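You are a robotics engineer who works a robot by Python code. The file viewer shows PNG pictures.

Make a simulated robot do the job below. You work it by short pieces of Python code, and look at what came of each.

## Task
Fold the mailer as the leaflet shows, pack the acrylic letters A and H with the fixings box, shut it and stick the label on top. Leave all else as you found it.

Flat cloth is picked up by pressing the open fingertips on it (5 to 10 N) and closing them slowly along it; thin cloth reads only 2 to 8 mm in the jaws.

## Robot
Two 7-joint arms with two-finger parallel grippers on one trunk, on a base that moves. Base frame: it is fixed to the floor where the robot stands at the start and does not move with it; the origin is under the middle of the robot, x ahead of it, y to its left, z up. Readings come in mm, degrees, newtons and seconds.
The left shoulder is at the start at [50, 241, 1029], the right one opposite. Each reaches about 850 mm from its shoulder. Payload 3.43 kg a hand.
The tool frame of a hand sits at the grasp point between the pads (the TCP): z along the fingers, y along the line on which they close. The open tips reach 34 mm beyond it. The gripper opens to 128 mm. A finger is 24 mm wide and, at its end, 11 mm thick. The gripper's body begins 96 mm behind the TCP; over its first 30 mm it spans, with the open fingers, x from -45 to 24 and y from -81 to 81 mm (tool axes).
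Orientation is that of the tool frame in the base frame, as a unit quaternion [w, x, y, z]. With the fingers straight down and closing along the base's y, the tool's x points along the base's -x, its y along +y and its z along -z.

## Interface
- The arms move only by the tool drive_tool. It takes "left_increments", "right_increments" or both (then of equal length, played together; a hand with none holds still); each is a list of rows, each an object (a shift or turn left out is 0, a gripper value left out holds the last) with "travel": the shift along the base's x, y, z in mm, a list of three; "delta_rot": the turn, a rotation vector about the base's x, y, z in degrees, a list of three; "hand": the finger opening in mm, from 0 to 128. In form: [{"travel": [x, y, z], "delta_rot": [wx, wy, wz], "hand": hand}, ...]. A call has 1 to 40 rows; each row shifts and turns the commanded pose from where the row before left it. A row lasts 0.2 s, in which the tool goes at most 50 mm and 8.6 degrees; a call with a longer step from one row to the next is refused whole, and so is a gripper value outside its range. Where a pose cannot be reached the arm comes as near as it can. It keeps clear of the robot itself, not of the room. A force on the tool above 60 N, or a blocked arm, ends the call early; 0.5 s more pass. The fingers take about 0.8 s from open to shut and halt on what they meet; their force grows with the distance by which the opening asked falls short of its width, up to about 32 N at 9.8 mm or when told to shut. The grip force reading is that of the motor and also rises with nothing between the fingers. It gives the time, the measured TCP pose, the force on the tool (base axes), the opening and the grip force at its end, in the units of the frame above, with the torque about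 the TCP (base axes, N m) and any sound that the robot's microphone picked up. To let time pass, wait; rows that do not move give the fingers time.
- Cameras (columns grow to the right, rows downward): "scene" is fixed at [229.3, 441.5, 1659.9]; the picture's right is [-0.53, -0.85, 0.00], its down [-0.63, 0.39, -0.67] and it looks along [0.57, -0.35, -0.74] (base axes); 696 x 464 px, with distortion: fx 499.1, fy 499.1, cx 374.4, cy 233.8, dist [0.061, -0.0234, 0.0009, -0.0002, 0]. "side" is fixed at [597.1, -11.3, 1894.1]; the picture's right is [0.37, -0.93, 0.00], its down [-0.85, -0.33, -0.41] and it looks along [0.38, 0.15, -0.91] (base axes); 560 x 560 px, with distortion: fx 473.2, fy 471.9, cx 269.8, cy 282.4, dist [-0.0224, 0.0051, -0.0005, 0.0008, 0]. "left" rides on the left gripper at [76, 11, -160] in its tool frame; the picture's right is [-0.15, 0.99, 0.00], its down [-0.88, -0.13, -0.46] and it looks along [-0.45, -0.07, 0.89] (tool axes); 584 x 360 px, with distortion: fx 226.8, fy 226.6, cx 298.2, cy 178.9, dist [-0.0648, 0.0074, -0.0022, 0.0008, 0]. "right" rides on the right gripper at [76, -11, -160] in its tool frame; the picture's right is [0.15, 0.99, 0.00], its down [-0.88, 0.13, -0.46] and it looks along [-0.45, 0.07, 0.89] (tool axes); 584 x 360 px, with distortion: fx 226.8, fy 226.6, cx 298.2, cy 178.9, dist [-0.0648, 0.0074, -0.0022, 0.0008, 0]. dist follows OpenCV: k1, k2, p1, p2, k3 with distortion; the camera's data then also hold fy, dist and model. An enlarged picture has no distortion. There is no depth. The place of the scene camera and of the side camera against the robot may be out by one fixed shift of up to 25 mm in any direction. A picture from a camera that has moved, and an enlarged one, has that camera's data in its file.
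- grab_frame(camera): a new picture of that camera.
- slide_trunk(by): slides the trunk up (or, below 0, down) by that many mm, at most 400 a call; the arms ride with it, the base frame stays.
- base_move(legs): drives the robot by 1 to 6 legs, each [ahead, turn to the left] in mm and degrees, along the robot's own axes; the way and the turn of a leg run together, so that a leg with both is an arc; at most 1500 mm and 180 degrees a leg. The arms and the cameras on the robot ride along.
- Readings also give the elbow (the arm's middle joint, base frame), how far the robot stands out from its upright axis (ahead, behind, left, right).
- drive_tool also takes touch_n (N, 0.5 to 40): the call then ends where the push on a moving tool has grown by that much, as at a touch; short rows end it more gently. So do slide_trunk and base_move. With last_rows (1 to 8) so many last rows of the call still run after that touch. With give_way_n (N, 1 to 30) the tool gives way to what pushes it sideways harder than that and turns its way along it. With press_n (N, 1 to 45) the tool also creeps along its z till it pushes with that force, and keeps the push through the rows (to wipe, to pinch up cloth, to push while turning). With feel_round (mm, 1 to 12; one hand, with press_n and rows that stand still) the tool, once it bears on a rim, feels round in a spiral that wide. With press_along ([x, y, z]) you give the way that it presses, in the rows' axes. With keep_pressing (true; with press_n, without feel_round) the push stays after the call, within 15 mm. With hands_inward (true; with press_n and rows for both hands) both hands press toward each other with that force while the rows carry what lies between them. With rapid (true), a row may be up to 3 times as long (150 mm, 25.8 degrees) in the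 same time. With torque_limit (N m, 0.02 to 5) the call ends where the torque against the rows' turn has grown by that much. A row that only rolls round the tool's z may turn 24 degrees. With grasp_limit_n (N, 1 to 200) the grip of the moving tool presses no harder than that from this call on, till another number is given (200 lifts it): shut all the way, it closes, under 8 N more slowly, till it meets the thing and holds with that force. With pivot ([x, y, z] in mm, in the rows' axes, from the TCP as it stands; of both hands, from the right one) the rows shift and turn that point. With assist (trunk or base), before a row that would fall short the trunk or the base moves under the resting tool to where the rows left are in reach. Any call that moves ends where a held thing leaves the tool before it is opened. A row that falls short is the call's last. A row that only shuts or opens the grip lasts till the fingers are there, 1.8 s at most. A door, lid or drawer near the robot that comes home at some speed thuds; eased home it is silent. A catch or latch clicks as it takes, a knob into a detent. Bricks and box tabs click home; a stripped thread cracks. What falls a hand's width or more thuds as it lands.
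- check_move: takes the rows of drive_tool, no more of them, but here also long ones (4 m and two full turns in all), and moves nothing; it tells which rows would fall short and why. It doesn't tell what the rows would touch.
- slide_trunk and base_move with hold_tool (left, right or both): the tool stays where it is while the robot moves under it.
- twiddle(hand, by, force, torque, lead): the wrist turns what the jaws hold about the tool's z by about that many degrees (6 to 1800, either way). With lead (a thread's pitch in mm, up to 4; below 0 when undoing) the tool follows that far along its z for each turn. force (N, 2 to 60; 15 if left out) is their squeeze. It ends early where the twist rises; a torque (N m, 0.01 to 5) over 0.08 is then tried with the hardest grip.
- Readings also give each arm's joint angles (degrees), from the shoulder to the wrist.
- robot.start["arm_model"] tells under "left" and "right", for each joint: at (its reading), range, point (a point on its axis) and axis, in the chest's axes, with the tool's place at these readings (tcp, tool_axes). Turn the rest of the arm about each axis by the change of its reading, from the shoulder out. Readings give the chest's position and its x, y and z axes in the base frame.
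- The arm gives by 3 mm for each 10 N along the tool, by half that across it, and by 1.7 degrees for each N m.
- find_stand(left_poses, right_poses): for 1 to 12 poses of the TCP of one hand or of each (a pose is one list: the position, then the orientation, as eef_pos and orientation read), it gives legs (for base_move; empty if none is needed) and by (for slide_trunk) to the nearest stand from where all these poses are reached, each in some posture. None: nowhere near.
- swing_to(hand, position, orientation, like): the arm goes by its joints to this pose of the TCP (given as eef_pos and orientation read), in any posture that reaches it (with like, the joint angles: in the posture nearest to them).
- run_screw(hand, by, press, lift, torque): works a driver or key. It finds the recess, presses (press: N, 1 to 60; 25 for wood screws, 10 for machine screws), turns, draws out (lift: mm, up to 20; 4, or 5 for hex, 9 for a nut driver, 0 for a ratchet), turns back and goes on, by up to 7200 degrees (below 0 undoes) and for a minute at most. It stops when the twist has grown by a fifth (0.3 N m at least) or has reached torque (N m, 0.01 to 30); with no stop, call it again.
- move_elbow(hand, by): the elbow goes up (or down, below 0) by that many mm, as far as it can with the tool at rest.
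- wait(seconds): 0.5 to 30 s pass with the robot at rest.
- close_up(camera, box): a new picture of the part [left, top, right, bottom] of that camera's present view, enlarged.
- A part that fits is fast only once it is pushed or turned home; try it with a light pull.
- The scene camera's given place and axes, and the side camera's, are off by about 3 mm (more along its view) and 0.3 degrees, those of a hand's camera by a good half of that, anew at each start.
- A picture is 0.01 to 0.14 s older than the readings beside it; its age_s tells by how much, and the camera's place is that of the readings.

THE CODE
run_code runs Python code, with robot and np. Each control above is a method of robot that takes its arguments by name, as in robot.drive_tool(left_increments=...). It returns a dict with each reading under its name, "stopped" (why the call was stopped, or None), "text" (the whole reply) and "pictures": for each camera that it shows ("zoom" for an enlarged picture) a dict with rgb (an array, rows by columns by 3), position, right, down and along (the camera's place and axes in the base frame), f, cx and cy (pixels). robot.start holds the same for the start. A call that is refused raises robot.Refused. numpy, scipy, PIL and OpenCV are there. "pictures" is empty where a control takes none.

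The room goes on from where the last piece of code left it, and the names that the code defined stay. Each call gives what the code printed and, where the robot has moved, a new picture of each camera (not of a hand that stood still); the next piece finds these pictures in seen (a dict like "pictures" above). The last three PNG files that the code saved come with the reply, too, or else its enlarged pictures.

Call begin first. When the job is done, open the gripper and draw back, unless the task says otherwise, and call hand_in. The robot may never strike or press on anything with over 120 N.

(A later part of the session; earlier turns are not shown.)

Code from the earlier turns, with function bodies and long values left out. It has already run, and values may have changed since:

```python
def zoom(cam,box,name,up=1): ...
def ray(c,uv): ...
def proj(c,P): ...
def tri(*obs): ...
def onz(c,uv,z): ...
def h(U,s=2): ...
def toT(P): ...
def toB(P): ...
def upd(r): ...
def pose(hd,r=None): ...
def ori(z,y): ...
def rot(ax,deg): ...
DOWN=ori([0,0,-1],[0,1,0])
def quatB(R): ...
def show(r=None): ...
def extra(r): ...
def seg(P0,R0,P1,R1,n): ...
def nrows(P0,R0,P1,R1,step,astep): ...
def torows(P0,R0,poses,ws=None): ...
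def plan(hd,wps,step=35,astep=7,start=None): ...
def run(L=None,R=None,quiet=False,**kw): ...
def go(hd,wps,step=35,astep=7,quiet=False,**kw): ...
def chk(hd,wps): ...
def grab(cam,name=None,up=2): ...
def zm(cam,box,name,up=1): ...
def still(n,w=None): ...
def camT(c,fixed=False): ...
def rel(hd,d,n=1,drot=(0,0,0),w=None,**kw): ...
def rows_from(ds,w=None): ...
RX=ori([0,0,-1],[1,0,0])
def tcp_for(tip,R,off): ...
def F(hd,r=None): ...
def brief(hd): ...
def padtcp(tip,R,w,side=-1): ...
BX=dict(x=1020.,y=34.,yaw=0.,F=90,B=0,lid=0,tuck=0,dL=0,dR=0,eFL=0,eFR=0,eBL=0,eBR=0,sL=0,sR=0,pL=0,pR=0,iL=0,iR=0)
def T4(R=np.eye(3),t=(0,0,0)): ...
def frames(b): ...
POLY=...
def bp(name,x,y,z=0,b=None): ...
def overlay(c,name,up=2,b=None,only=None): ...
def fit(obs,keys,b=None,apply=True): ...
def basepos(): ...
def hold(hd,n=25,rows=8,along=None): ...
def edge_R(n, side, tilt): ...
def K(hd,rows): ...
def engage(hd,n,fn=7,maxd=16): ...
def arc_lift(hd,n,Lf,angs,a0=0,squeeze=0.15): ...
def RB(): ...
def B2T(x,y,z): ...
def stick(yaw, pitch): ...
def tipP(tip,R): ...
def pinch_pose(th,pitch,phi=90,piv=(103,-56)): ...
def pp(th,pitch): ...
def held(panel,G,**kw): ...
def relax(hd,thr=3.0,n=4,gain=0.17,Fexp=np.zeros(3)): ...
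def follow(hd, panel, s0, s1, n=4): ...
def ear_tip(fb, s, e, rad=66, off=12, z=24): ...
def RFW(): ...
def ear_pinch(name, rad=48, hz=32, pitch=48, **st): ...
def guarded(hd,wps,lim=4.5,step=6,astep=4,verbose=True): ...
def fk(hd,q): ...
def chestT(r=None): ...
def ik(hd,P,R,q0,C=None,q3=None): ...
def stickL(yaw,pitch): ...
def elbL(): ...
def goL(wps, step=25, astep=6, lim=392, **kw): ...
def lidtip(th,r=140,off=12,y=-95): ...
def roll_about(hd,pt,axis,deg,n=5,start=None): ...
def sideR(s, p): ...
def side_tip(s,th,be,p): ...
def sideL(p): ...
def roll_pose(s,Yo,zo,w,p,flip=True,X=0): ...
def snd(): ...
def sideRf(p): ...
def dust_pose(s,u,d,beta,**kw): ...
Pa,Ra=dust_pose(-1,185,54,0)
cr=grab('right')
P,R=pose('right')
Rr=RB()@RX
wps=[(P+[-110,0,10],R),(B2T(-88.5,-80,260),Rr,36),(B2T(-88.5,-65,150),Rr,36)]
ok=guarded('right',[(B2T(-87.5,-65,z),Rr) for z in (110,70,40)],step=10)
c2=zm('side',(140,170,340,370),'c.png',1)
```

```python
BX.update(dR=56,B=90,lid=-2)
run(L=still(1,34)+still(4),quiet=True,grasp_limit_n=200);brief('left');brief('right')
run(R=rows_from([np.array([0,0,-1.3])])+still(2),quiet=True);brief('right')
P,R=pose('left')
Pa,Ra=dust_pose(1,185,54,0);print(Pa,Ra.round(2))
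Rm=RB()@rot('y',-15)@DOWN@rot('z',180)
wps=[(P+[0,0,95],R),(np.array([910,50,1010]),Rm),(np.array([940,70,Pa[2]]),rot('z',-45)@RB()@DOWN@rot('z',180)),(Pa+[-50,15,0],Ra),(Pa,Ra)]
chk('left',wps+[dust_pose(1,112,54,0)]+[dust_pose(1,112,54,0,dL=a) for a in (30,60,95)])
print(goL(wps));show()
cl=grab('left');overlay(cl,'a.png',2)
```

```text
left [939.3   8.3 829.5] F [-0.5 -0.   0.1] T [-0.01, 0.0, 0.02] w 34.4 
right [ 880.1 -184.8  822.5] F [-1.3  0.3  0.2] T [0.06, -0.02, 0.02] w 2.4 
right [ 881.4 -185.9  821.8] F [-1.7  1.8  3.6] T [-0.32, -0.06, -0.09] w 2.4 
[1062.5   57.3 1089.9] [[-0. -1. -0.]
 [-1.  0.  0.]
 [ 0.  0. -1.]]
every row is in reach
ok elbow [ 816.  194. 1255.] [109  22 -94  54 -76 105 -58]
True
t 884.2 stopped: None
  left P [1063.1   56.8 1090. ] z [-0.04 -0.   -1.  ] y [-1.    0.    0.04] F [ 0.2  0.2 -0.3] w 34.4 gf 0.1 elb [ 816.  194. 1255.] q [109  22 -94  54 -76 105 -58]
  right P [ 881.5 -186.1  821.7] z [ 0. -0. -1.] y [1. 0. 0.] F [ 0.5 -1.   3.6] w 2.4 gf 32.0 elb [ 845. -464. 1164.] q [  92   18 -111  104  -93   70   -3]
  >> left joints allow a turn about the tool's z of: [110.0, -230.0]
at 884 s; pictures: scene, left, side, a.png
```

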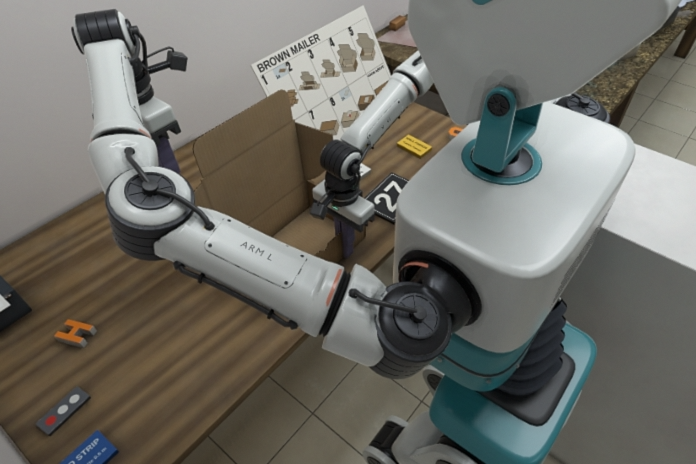

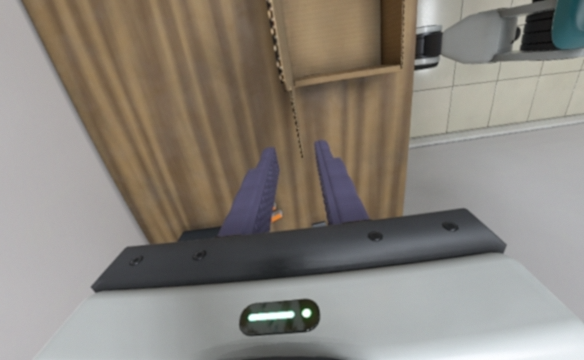

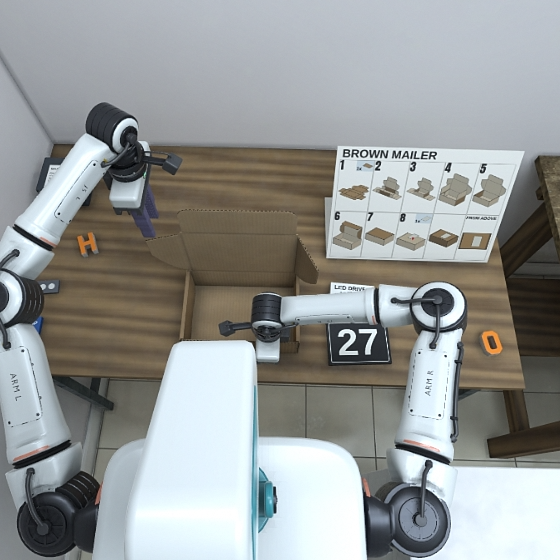

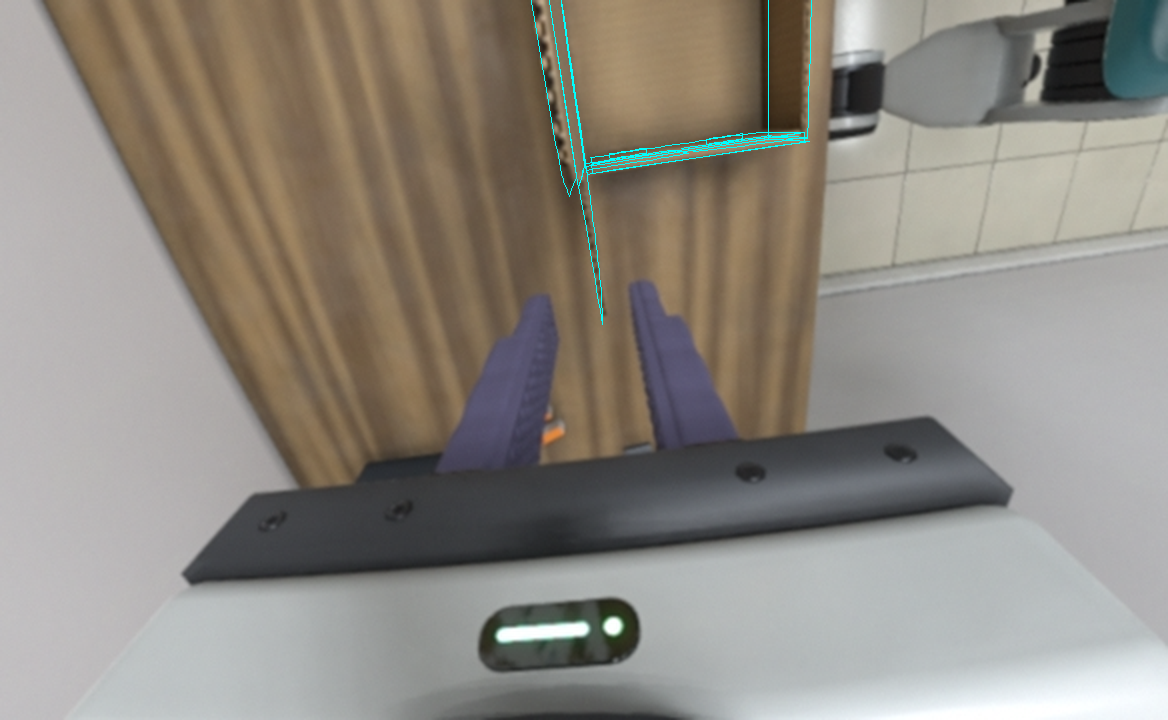

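```python
ok=guarded('left',[dust_pose(1,u,53,0) for u in (150,130,112)],lim=4,step=8)
yy=BX['y']-1.5
if ok:
    run(L=still(1,0)+still(3),quiet=True);brief('left')
    a0=0
    for a in (20,40,60,78,95):
        follow('left','dL',{'dL':a0,'y':yy},{'dL':a,'y':yy},5);a0=a
        if np.linalg.norm(F('left'))>4: relax('left',2.5)
        if np.linalg.norm(F('left'))>8: break
    BX['dL']=a0
    c2=zm('side',(140,170,340,370),'b.png',1);overlay(c2,'b.png',2)
    if a0==95:
        for a in (78,60):
            follow('left','dL',{'dL':a0,'y':yy},{'dL':a,'y':yy},5);a0=a
        BX['dL']=56
        run(L=still(1,30)+still(3),quiet=True)
        rel('left',[0,0,62],4,quiet=True);brief('left')
brief('right');show()
c2=zm('side',(140,170,340,370),'c.png',1);overlay(c2,'c.png',2)
```

```text
0 left [1060.7   56.  1053.9] F [-0.2  0.3  0.8] T [0.01, -0.04, -0.01] w 34.4 
1 left [1060.1   55.5 1038.7] F [-0.   0.8 -1. ] T [-0.04, 0.01, 0.0] w 34.4 
2 left [1059.7   57.3 1014.6] F [-0.4  0.5  0.4] T [0.0, 0.0, 0.0] w 34.4 
left [1059.5   57.2 1014.8] F [ 0.  -0.5 -0.9] T [-0.0, -0.01, -0.06] w 2.0 
{'dL': 20, 'y': -122.0} left [1040.2   54.1 1014.4] F [-0.8  0.6 -0.1] T [0.0, 0.0, -0.14] w 2.0 
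{'dL': 40, 'y': -122.0} left [1023.2   43.2 1015.9] F [ 0.4  0.8 -1.9] T [0.04, -0.03, -0.09] w 2.0 
{'dL': 60, 'y': -122.0} left [1012.6   30.5 1014.9] F [-0.2 -1.4 -0.1] T [-0.03, 0.04, -0.18] w 2.0 
{'dL': 78, 'y': -122.0} left [1005.8   13.8 1016. ] F [-0.1  1.8 -0.9] T [0.01, -0.06, -0.05] w 2.0 
{'dL': 95, 'y': -122.0} left [1004.8   -2.8 1014.9] F [ 0.3 -0.2 -0.6] T [0.01, 0.02, -0.09] w 2.0 
{'dL': 78, 'y': -122.0} left [1005.2   11.7 1016.9] F [-0.2  0.1 -1.4] T [-0.04, 0.04, -0.02] w 2.0 
{'dL': 60, 'y': -122.0} left [1011.4   29.6 1016.2] F [ 0.7  1.4 -0.8] T [-0.04, -0.07, 0.04] w 2.0 
left [1010.9   29.1 1078.3] F [ 0.1 -1.  -0.4] T [-0.01, -0.02, -0.03] w 30.0 
right [ 881.9 -185.8  821.7] F [0.3 0.4 4.7] T [-0.04, 0.07, 0.05] w 2.4 
t 907.7 stopped: None
  left P [1010.9   29.1 1078.3] z [-0.03  0.   -1.  ] y [-0.5  -0.86  0.01] F [ 0.1 -1.  -0.4] w 30.0 gf 0.0 elb [ 800.  224. 1261.] q [112  29 -96  74 -71 101  15]
  right P [ 881.9 -185.8  821.7] z [ 0.  0. -1.] y [1. 0. 0.] F [0.3 0.4 4.7] w 2.4 gf 32.4 elb [ 847. -467. 1163.] q [  92   18 -111  104  -93   70   -3]
  >> left joints allow a turn about the tool's z of: [190.0, -160.0]
at 908 s; pictures: scene, left, side, b.png, c.png
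```

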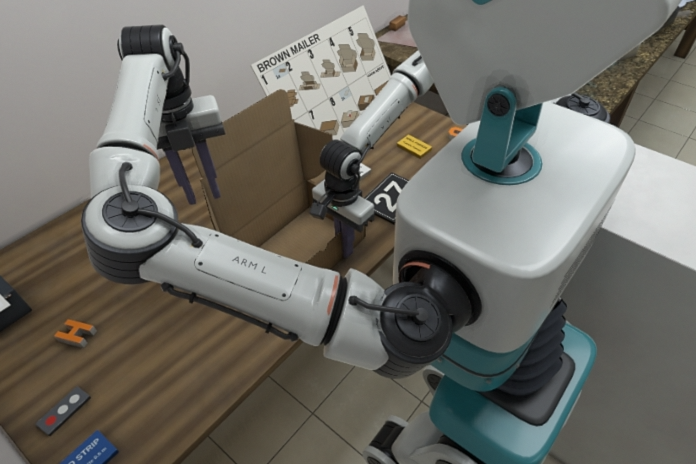

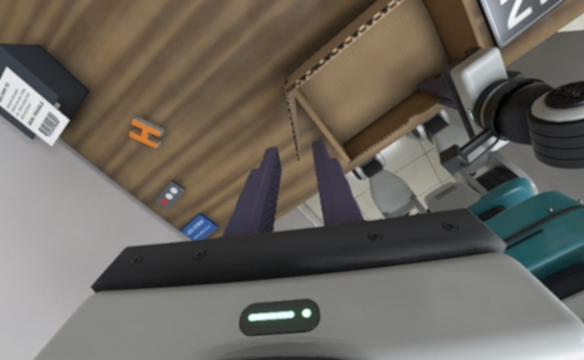

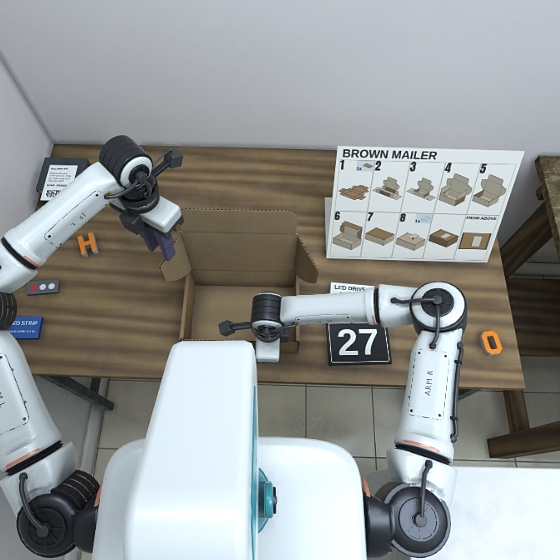

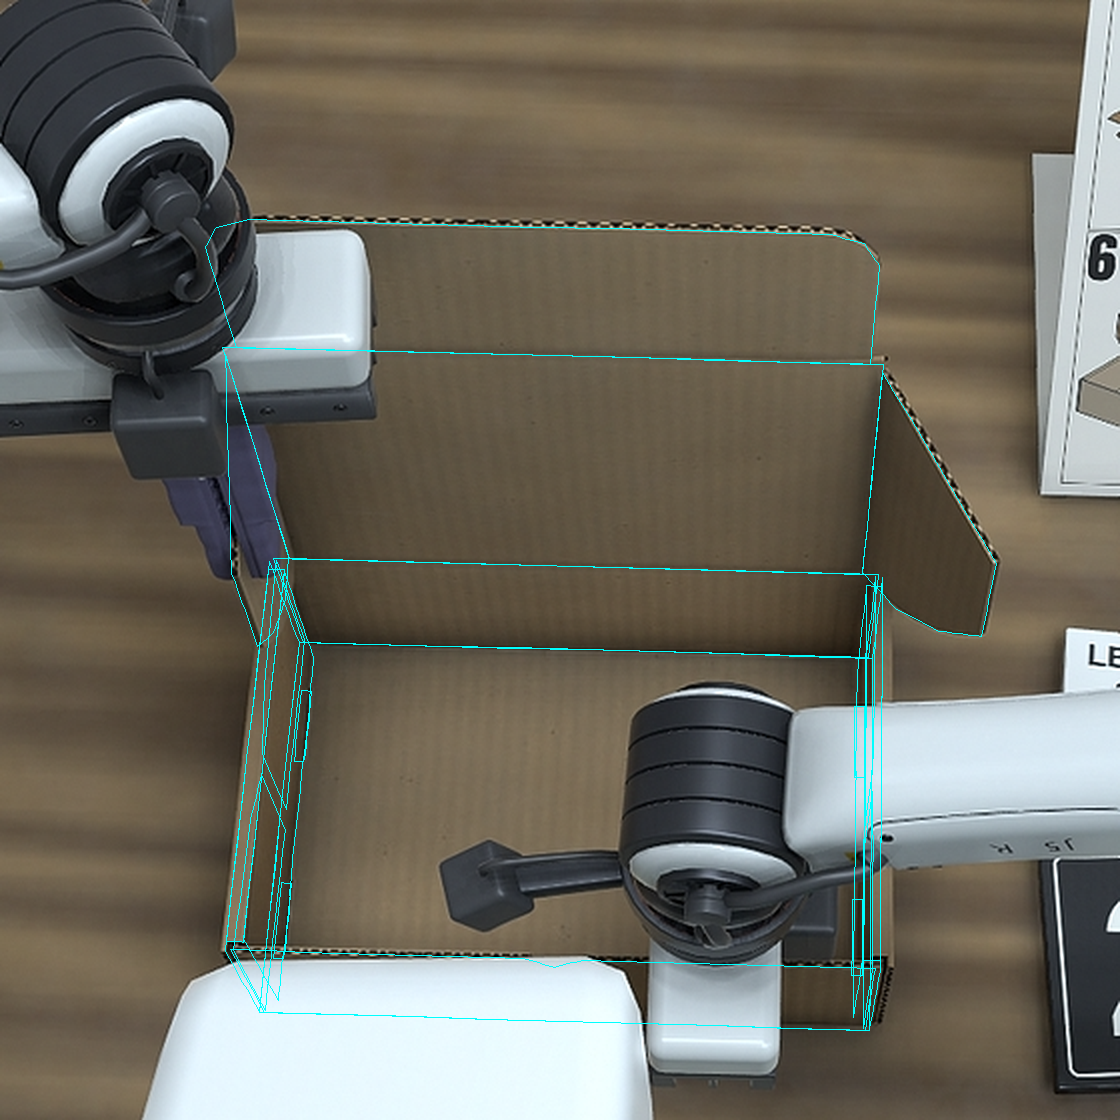

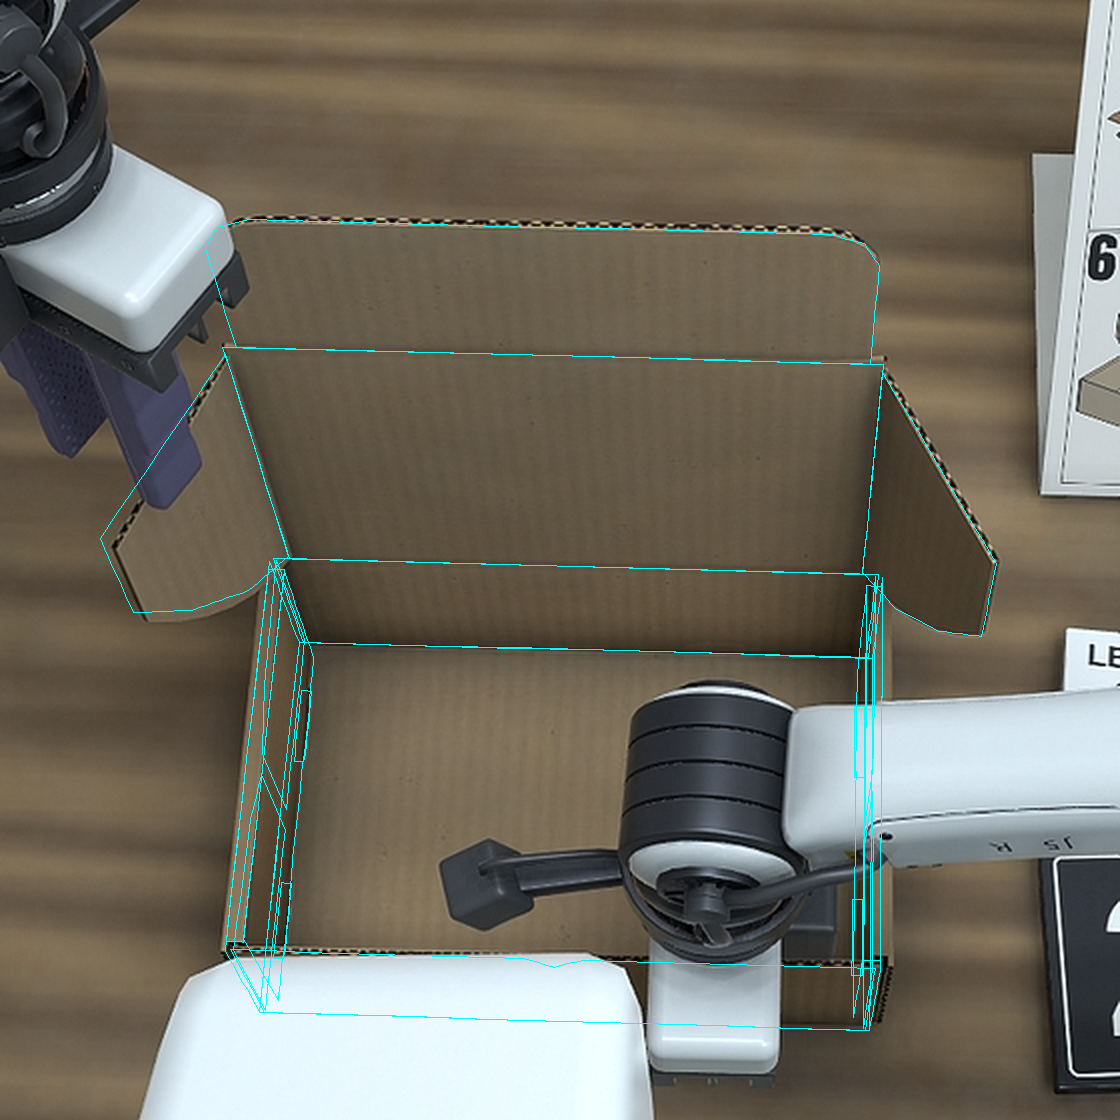

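```python
BX.update(dL=60,B=89.7,lid=-2)
def tuck_pose(s,r,Y,beta,**kw):
    M=frames(dict(BX,**kw))['tuck'];b=np.radians(beta)
    z=np.array([-np.cos(b),-s*np.sin(b),0]);x=np.array([np.sin(b),-s*np.cos(b),0])
    R=M[:3,:3]@np.stack([x,np.cross(z,x),z],1);tip=(M@[r,s*Y,0,1])[:3]
    return (tipP(tip,R),R)
Pa,Ra=tuck_pose(1,100,140,45);print(Pa,Ra.round(2))
P,R=pose('left')
wps=[(P+[0,30,60],R),(Pa,Ra,34)]
chk('left',wps+[tuck_pose(1,46,86,45)]+[tuck_pose(1,46,86,45,tuck=a) for a in (30,60,92)])
```

```text
[1067.    43.4 1164.3] [[ 0.  -1.  -0. ]
 [-0.7  0.  -0.7]
 [ 0.7  0.  -0.7]]
every row is in reach
at 908 s; pictures: scene, side
```

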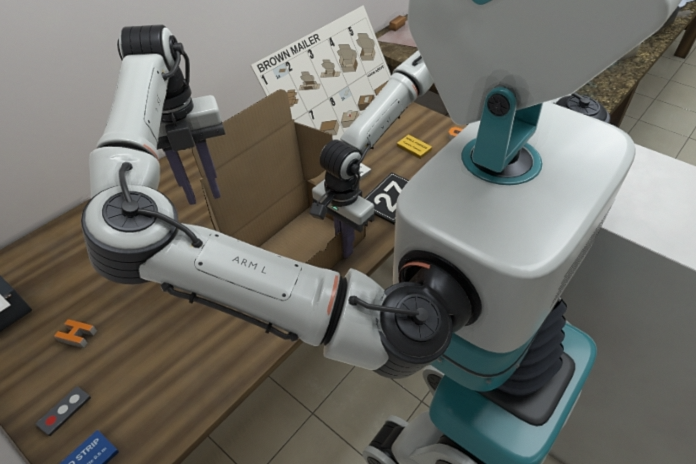

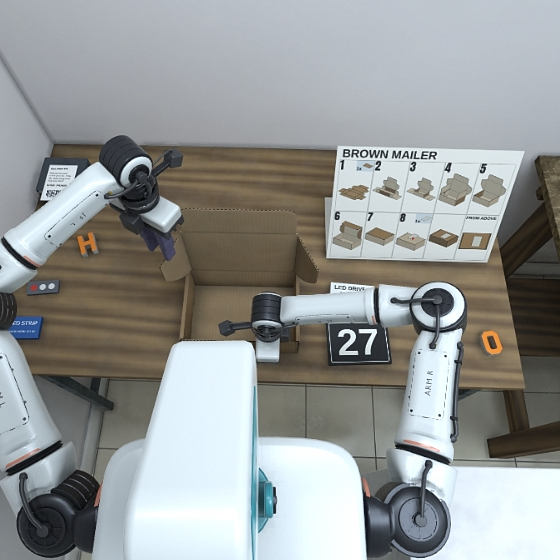

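```python
print(goL(wps));show()
cl=grab('left');overlay(cl,'a.png',2)
```

```text
ok elbow [ 800.  251. 1218.] [102  33 -74  46 -53  99 -64]
True
t 913.0 stopped: None
  left P [1068.    41.9 1163.3] z [-0.03 -0.71 -0.7 ] y [-1.    0.    0.04] F [ 0.5 -0.3 -0.5] w 34.1 gf 0.1 elb [ 800.  251. 1218.] q [102  33 -74  46 -53  99 -64]
  right P [ 881.9 -185.9  821.7] z [ 0.  0. -1.] y [1. 0. 0.] F [0.2 1.3 4.4] w 2.4 gf 32.0 elb [ 847. -467. 1163.] q [  92   18 -111  104  -93   70   -3]
  >> left joints allow a turn about the tool's z of: [110.0, -250.0]
at 913 s; pictures: scene, left, side, a.png
```

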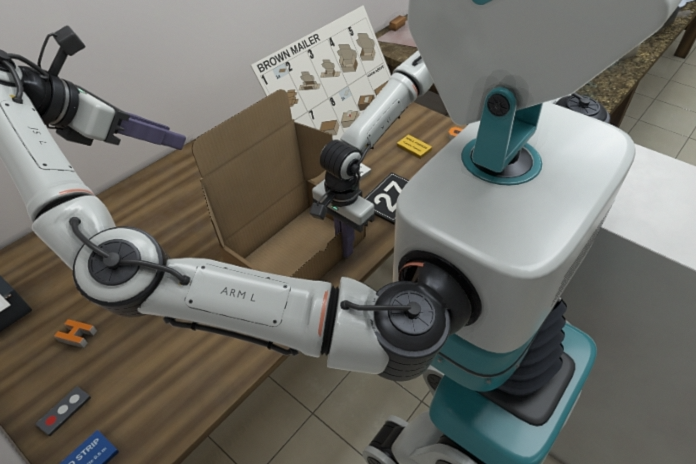

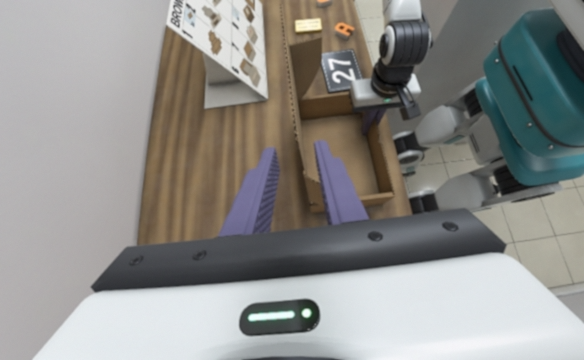

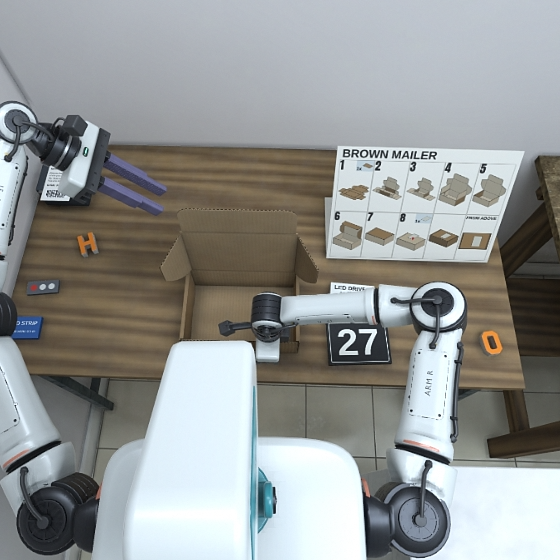

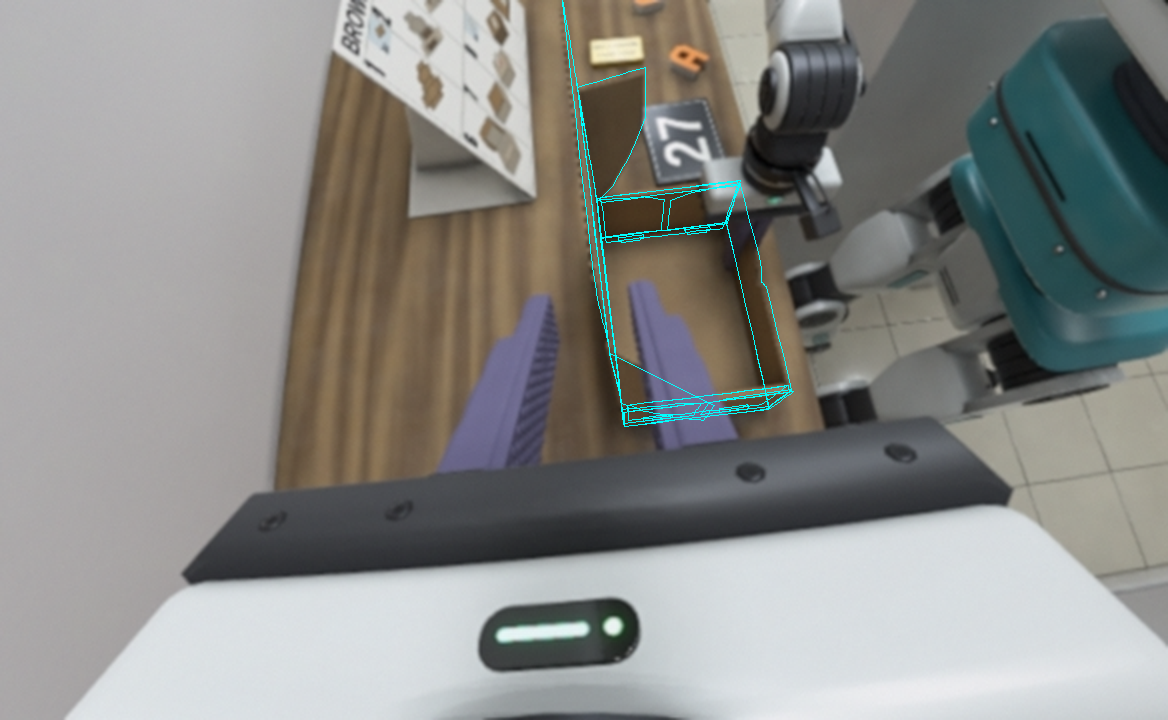

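```python
ok=guarded('left',[tuck_pose(1,46+k,86+k,45) for k in (36,18,0)],lim=4,step=8)
if ok:
    run(L=still(1,0)+still(3),quiet=True);brief('left')
    a0=0
    for a in (15,30,45,60,75,91):
        follow('left','tuck',{'tuck':a0},{'tuck':a},4);a0=a;print('    elbow',elbL().round(),F('right').round(1))
        if np.linalg.norm(F('left'))>4: relax('left',2.5)
        if np.linalg.norm(F('left'))>8 or elbL()[1]>385: break
    BX['tuck']=a0
show()
c2=zm('side',(140,170,340,370),'c.png',1);overlay(c2,'c.png',2)
```

```text
0 left [1066.4   26.4 1146.1] F [ 0.  -0.5  0. ] T [-0.0, -0.01, 0.02] w 34.1 
1 left [1065.     8.6 1128.7] F [-0.6  0.5 -0.3] T [0.01, -0.0, -0.02] w 34.1 
2 left [1064.9  -13.1 1112.8] F [-0.2 -0.7 -0.3] T [-0.01, -0.02, 0.0] w 34.1 
left [1064.6  -13.  1113. ] F [-1.1 -0.4 -0.3] T [-0.02, 0.07, 0.02] w 1.7 
{'tuck': 15} left [1044.8  -12.3 1110.3] F [-1.  -1.7  1.7] T [-0.0, 0.29, -0.03] w 1.8 
    elbow [ 766.  303. 1181.] [0.4 0.9 4.2]
{'tuck': 30} left [1027.6  -13.7 1103.3] F [-0.6 -2.5  4.5] T [0.18, 0.26, 0.0] w 1.8 
    elbow [ 730.  337. 1168.] [0.8 0.5 3.8]
left [1027.5  -13.7 1103.3] F [-1.4 -1.4  1. ] T [0.09, 0.22, 0.0] w 1.7 
{'tuck': 45} left [1011.   -13.2 1092.4] F [-1.6 -0.2  3.3] T [0.09, 0.14, -0.03] w 1.7 
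    elbow [ 693.  360. 1154.] [1.3 1.8 3.9]
{'tuck': 60} left [1000.6  -13.1 1077.7] F [-0.4 -1.4  1.6] T [0.37, 0.1, 0.43] w 1.7 
    elbow [ 660.  378. 1144.] [1.2 3.2 3.3]
{'tuck': 75} left [ 995.3  -11.2 1060.6] F [-1.3 -3.6  1.7] T [0.15, 0.12, 0.31] w 1.7 
    elbow [ 637.  382. 1118.] [0.8 2.4 3.3]
left [ 994.   -11.8 1061.4] F [ 0.3 -0.9  0.5] T [0.19, 0.15, 0.28] w 1.7 
{'tuck': 91} left [ 990.4  -15.2 1041.4] F [-0.5 -0.3  1.3] T [0.05, 0.19, -0.03] w 1.7 
    elbow [ 615.  368. 1044.] [ 1.3 -0.   3.3]
t 934.4 stopped: None
  left P [ 990.4  -15.2 1041.4] z [ 0.7  -0.71 -0.02] y [-0.03  0.   -1.  ] F [-0.5 -0.3  1.3] w 1.7 gf 32.4 elb [ 615.  368. 1044.] q [  28   65  -44  125 -164    5  -41]
  right P [ 881.9 -185.   821.5] z [ 0.  0. -1.] y [ 1. -0.  0.] F [ 1.3 -0.   3.3] w 2.4 gf 32.6 elb [ 846. -463. 1165.] q [  92   18 -112  104  -94   69   -3]
  >> left joints allow a turn about the tool's z of: [130.0, -300.0]
at 934 s; pictures: scene, left, side, c.png
```

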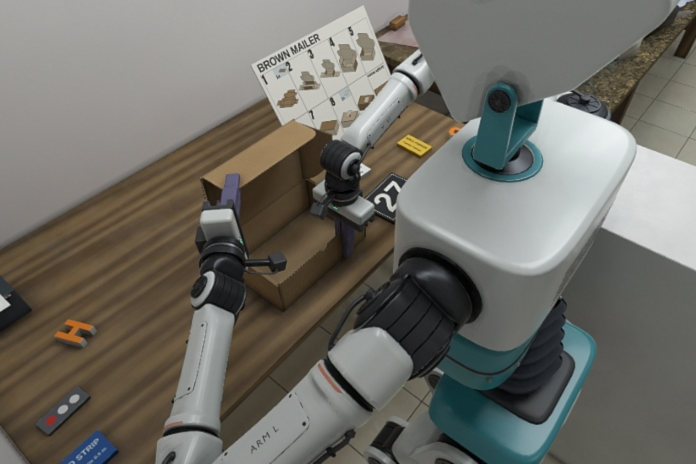

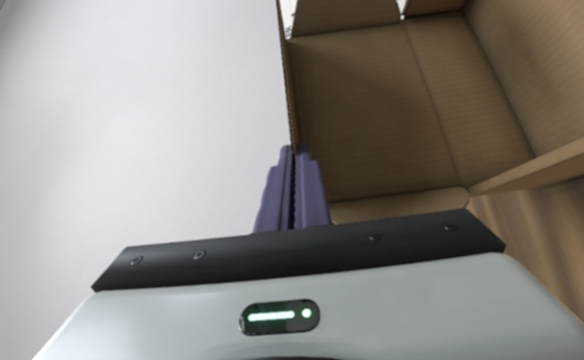

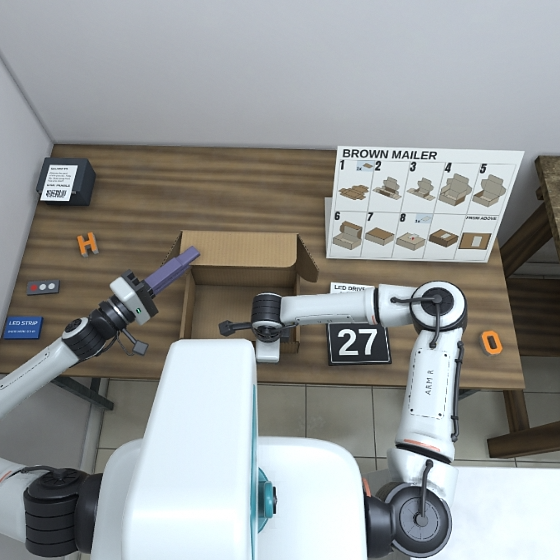

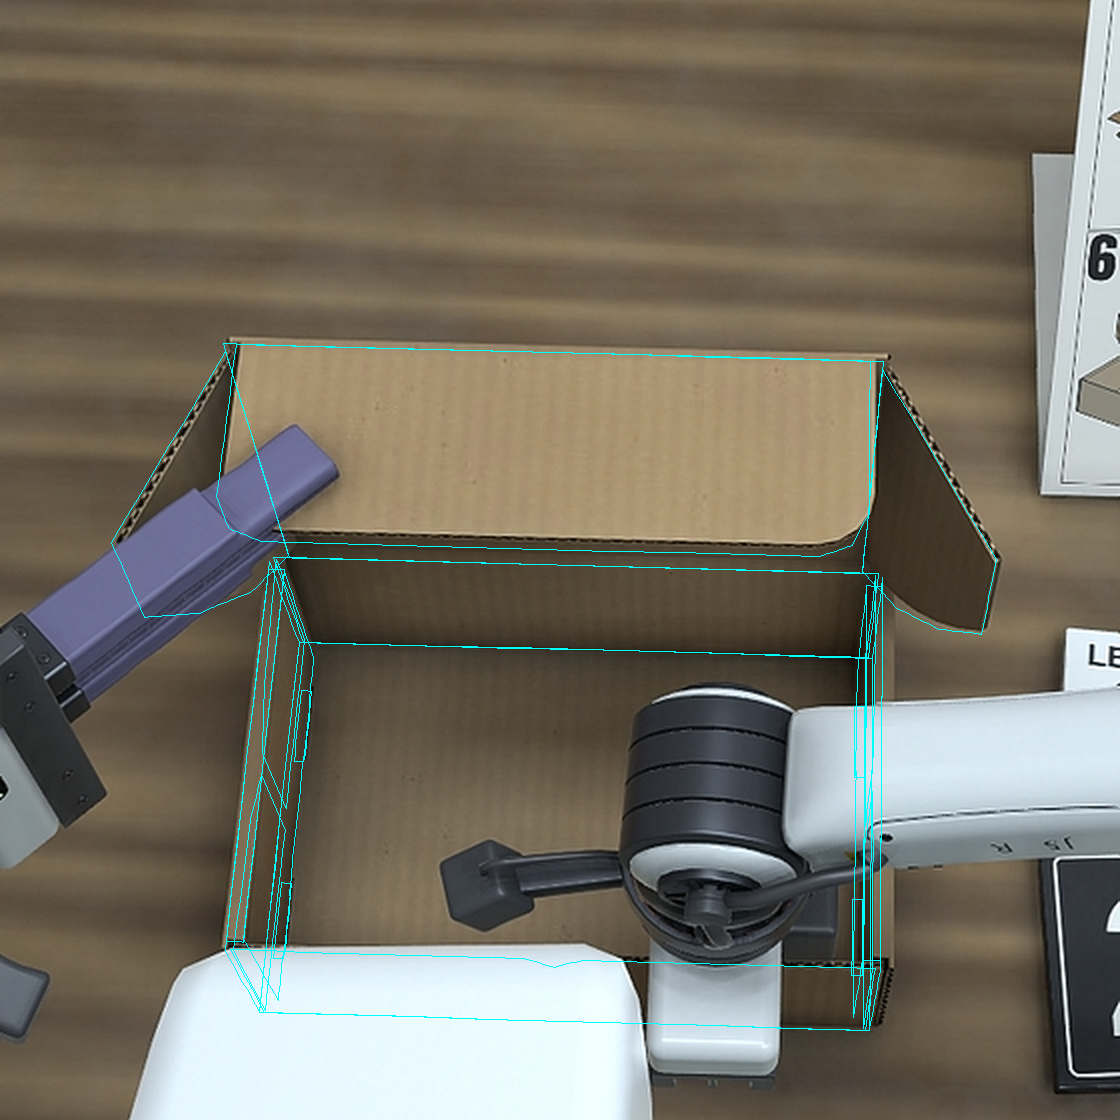

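```python
a0=91
for a in (75,60):
    follow('left','tuck',{'tuck':a0},{'tuck':a},4);a0=a;print('    elbow',elbL().round())
    if elbL()[1]>390: break
BX['tuck']=a0
run(L=still(1,30)+still(3),quiet=True);brief('left')
P,R=pose('left')
wps=[(P-R[:,2]*35+[0,0,12],R)]
print(goL(wps,step=10));show()
c2=zm('side',(140,170,340,370),'c.png',1);overlay(c2,'c.png',2)
```

```text
{'tuck': 75} left [ 993.5  -14.5 1060. ] F [-0.1 -1.2  0.8] T [0.12, 0.04, -0.2] w 1.7 
    elbow [ 637.  382. 1103.]
{'tuck': 60} left [1001.4  -14.2 1078.1] F [1.  1.3 0. ] T [-0.2, -0.0, -0.44] w 1.7 
    elbow [ 659.  375. 1125.]
left [1001.2  -14.1 1078.2] F [ 0.1 -0.1  0.1] T [0.03, -0.0, -0.03] w 30.2 
ok elbow [ 630.  388. 1138.] [ 69  75 -61 126 -88  32 -68]
True
t 941.7 stopped: None
  left P [ 979.2   10.5 1102.8] z [ 0.6  -0.71 -0.37] y [-0.53  0.   -0.85] F [0.5 0.1 0.3] w 30.2 gf 0.1 elb [ 630.  388. 1138.] q [ 69  75 -61 126 -88  32 -68]
  right P [ 880.  -186.2  823.1] z [ 0. -0. -1.] y [1. 0. 0.] F [-0.8 -0.1  3.8] w 2.4 gf 32.1 elb [ 847. -463. 1167.] q [  92   18 -112  104  -94   69   -3]
  >> left joints allow a turn about the tool's z of: [100.0, -240.0]
at 942 s; pictures: scene, left, side, c.png
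```

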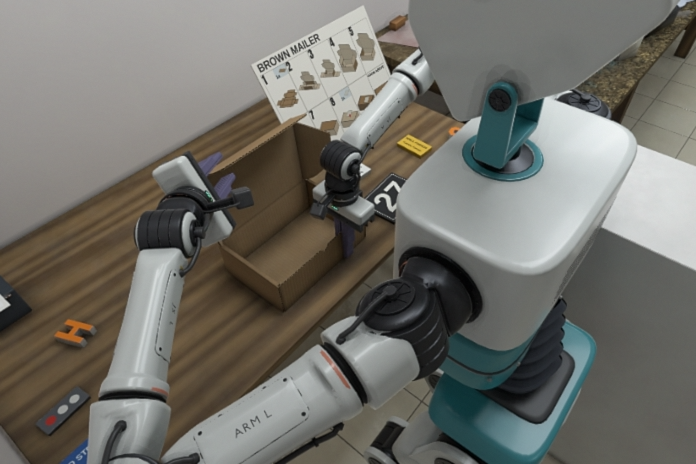

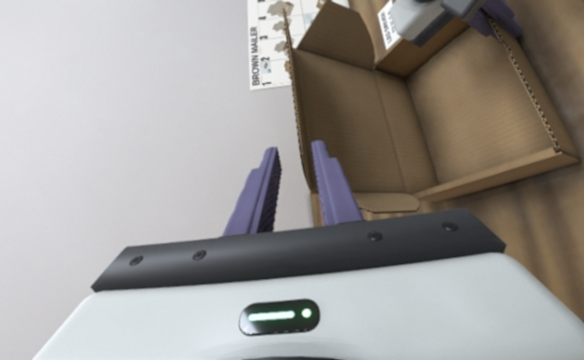

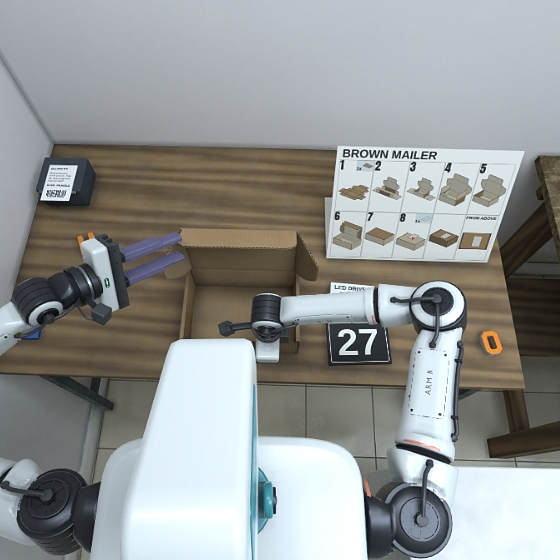

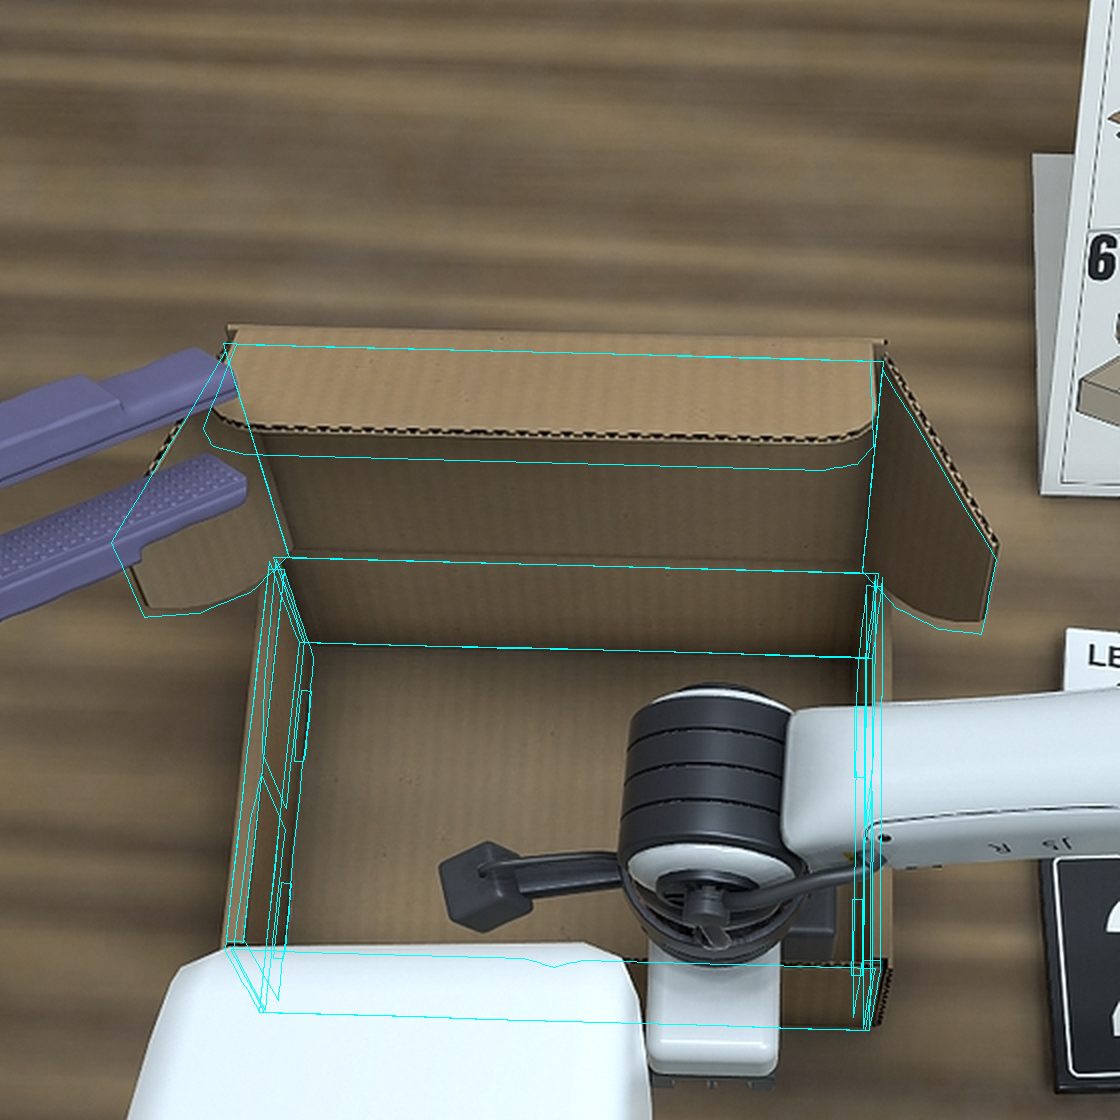

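```python
BX.update(tuck=58,B=89,lid=-3.5)
P,R=pose('left')
def leanR(yaw,lean):
    # camera on the far side, hand leaning toward the robot; closing direction = Y turned by yaw
    return rot('z',yaw)@rot('y',-lean)@DOWN@rot('z',180)
RH=leanR(24,25)
from scipy.spatial.transform import Rotation as Rot, Slerp
def mid(Ra,Rb,t): return Slerp([0,1],Rot.from_matrix([Ra,Rb]))(t).as_matrix()
wps=[(P+[12,25,4],mid(R,RH,.1)),(np.array([1020,95,1075]),mid(R,RH,.45)),(np.array([1075,200,1000]),RH,70),(tipP([1159,301,790],RH)-RH[:,2]*90,RH,70)]
chk('left',wps)
print(goL(wps,lim=396))
run(R=still(1,34)+still(3),quiet=True);rel('right',[0,0,130],5,quiet=True)
P,R=pose('right')
go('right',[(P+[-10,-120,20],R),(np.array([900,-520,960]),R,70)],quiet=True);show()
cl=grab('left','a.png');cr=grab('right','b.png')
```

```text
every row is in reach
ok elbow [ 730.  324. 1084.] [  65   50  -59   76 -125   79   44]
True
t 957.3 stopped: None
  left P [1109.1  280.9  900.3] z [ 0.38  0.17 -0.91] y [ 0.41 -0.91 -0.  ] F [-1.  -1.  -0.4] w 69.8 gf 0.1 elb [ 730.  324. 1084.] q [  65   50  -59   76 -125   79   44]
  right P [ 901.9 -519.4  957.7] z [ 0. -0. -1.] y [1. 0. 0.] F [-0.4  0.4  0.2] w 69.6 gf 0.1 elb [ 649. -682. 1187.] q [ 107   74 -103  110  -85   91  -54]
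  >> right joints allow a turn about the tool's z of: [220.0, -110.0]
at 957 s; pictures: scene, right, left, side, a.png, b.png
```

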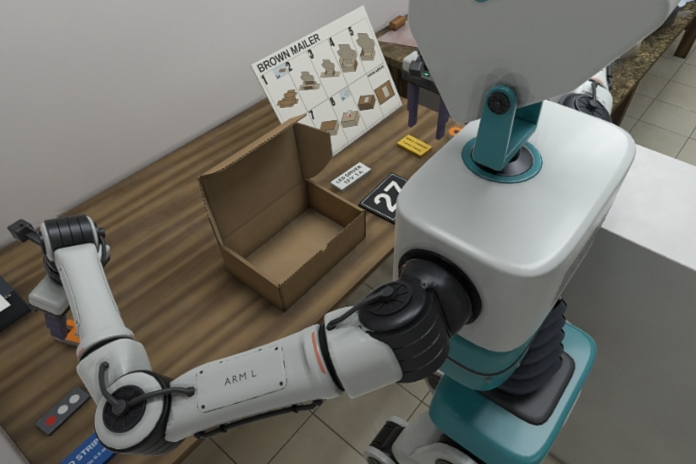

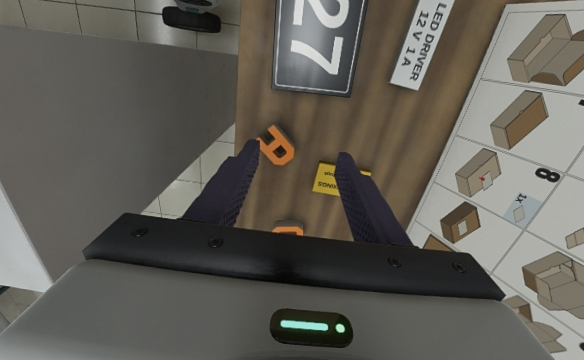

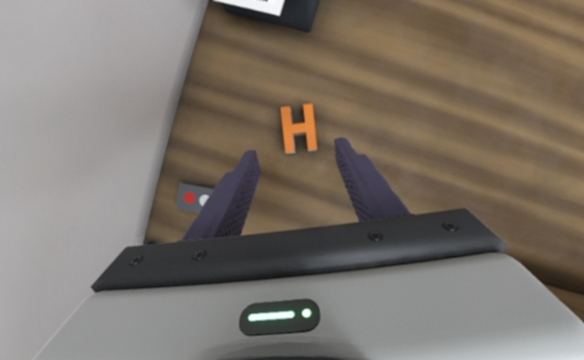

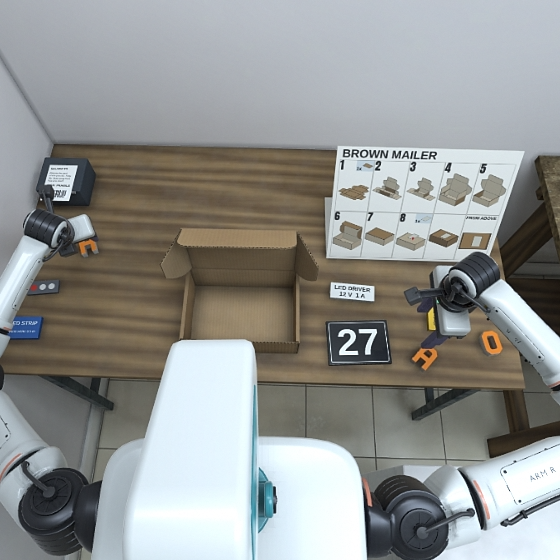

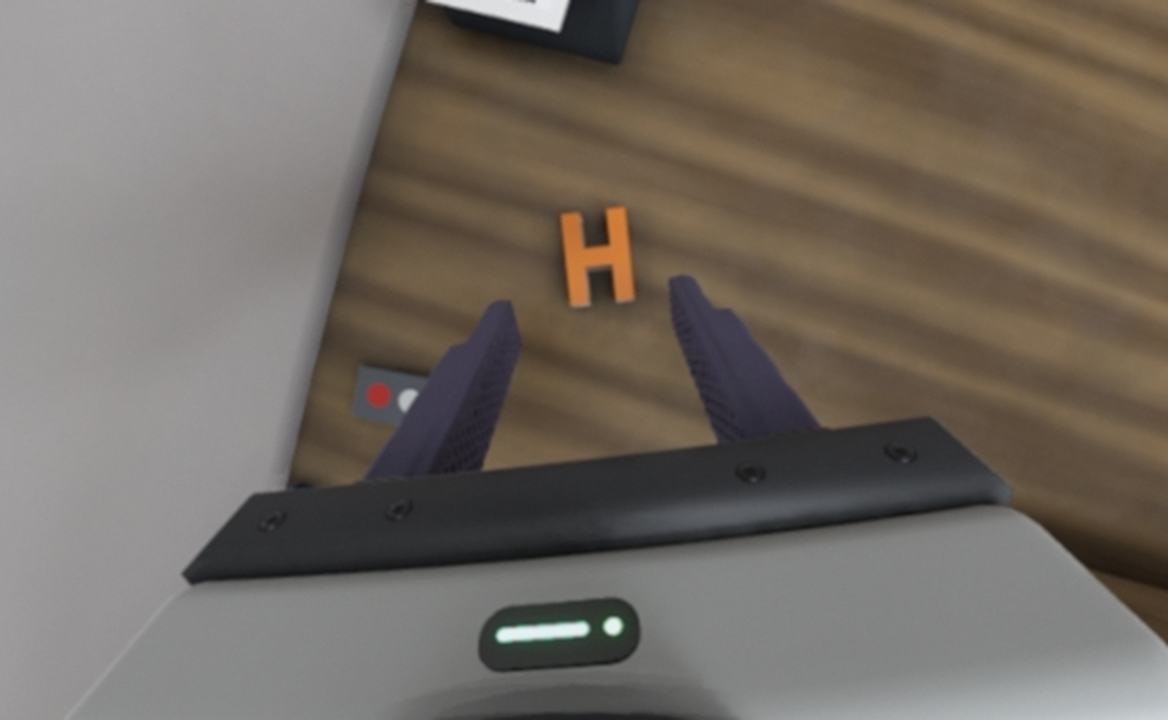

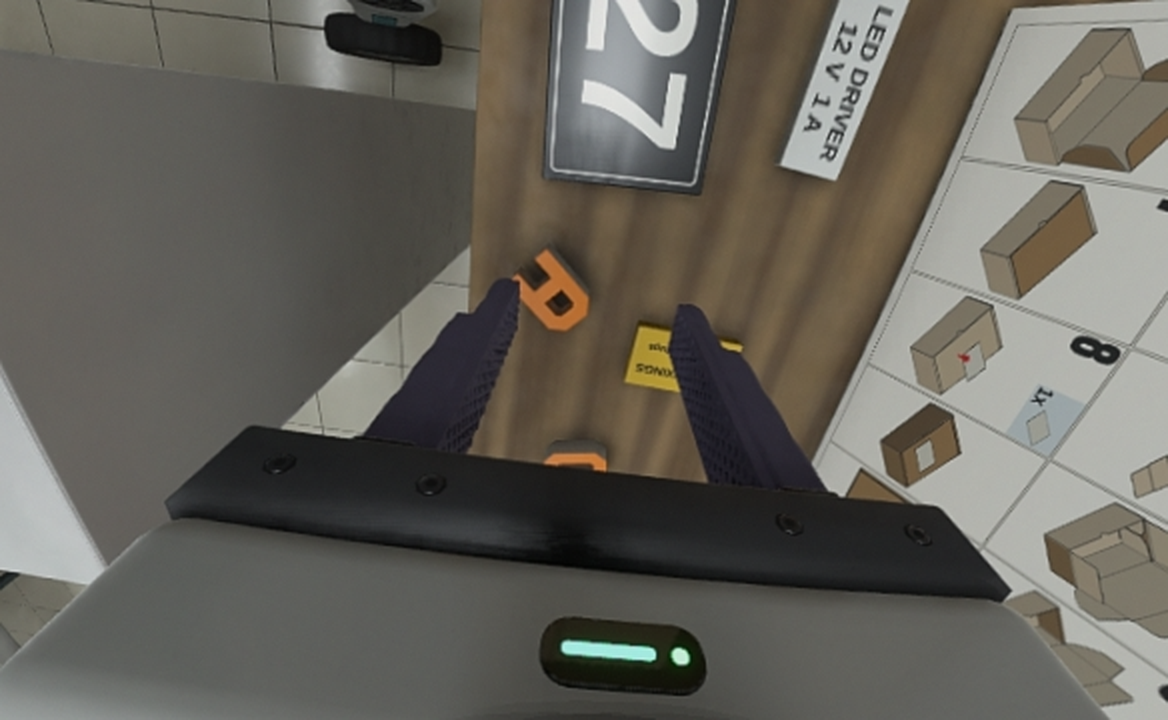

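```python
Hc=np.array([onz(cl,h(p),800) for p in [(561,213),(625,207),(634,299),(571,305)]]);print(Hc.round(1),Hc.mean(0))
d=(Hc[0]+Hc[1]-Hc[2]-Hc[3])/2;print('H axis',np.degrees(np.arctan2(d[1],d[0])),np.linalg.norm(d),np.linalg.norm(Hc[0]-Hc[1]))
Ac=np.array([onz(cr,h(p),800) for p in [(548,250),(588,297),(587,315),(568,331),(552,329),(514,277)]]);print(Ac.round(1))
for a,b in((0,1),(5,4)):
    d=Ac[b]-Ac[a];print('A axis',np.degrees(np.arctan2(d[1],d[0])))
cs=zm('side',(405,290,515,400),'a.png',1)
print([proj(cs,p).round(0).tolist() for p in Ac])
```

```text
[[1176.6  329.8  800. ]
 [1190.4  293.2  800. ]
 [1138.6  272.3  800. ]
 [1124.5  308.1  800. ]] [1157.5  300.9  800. ]
H axis 22.297466647567283 56.17283822101176 39.10447547575249
[[ 868.6 -525.   800. ]
 [ 901.2 -555.4  800. ]
 [ 902.5 -569.6  800. ]
 [ 889.9 -584.7  800. ]
 [ 877.6 -584.8  800. ]
 [ 846.2 -548.   800. ]]
A axis -42.97335195947751
A axis -49.46946029636214
[[[26.0, 348.0]], [[84.0, 283.0]], [[113.0, 281.0]], [[148.0, 308.0]], [[151.0, 333.0]], [[80.0, 396.0]]]
at 957 s; pictures: a.png
```

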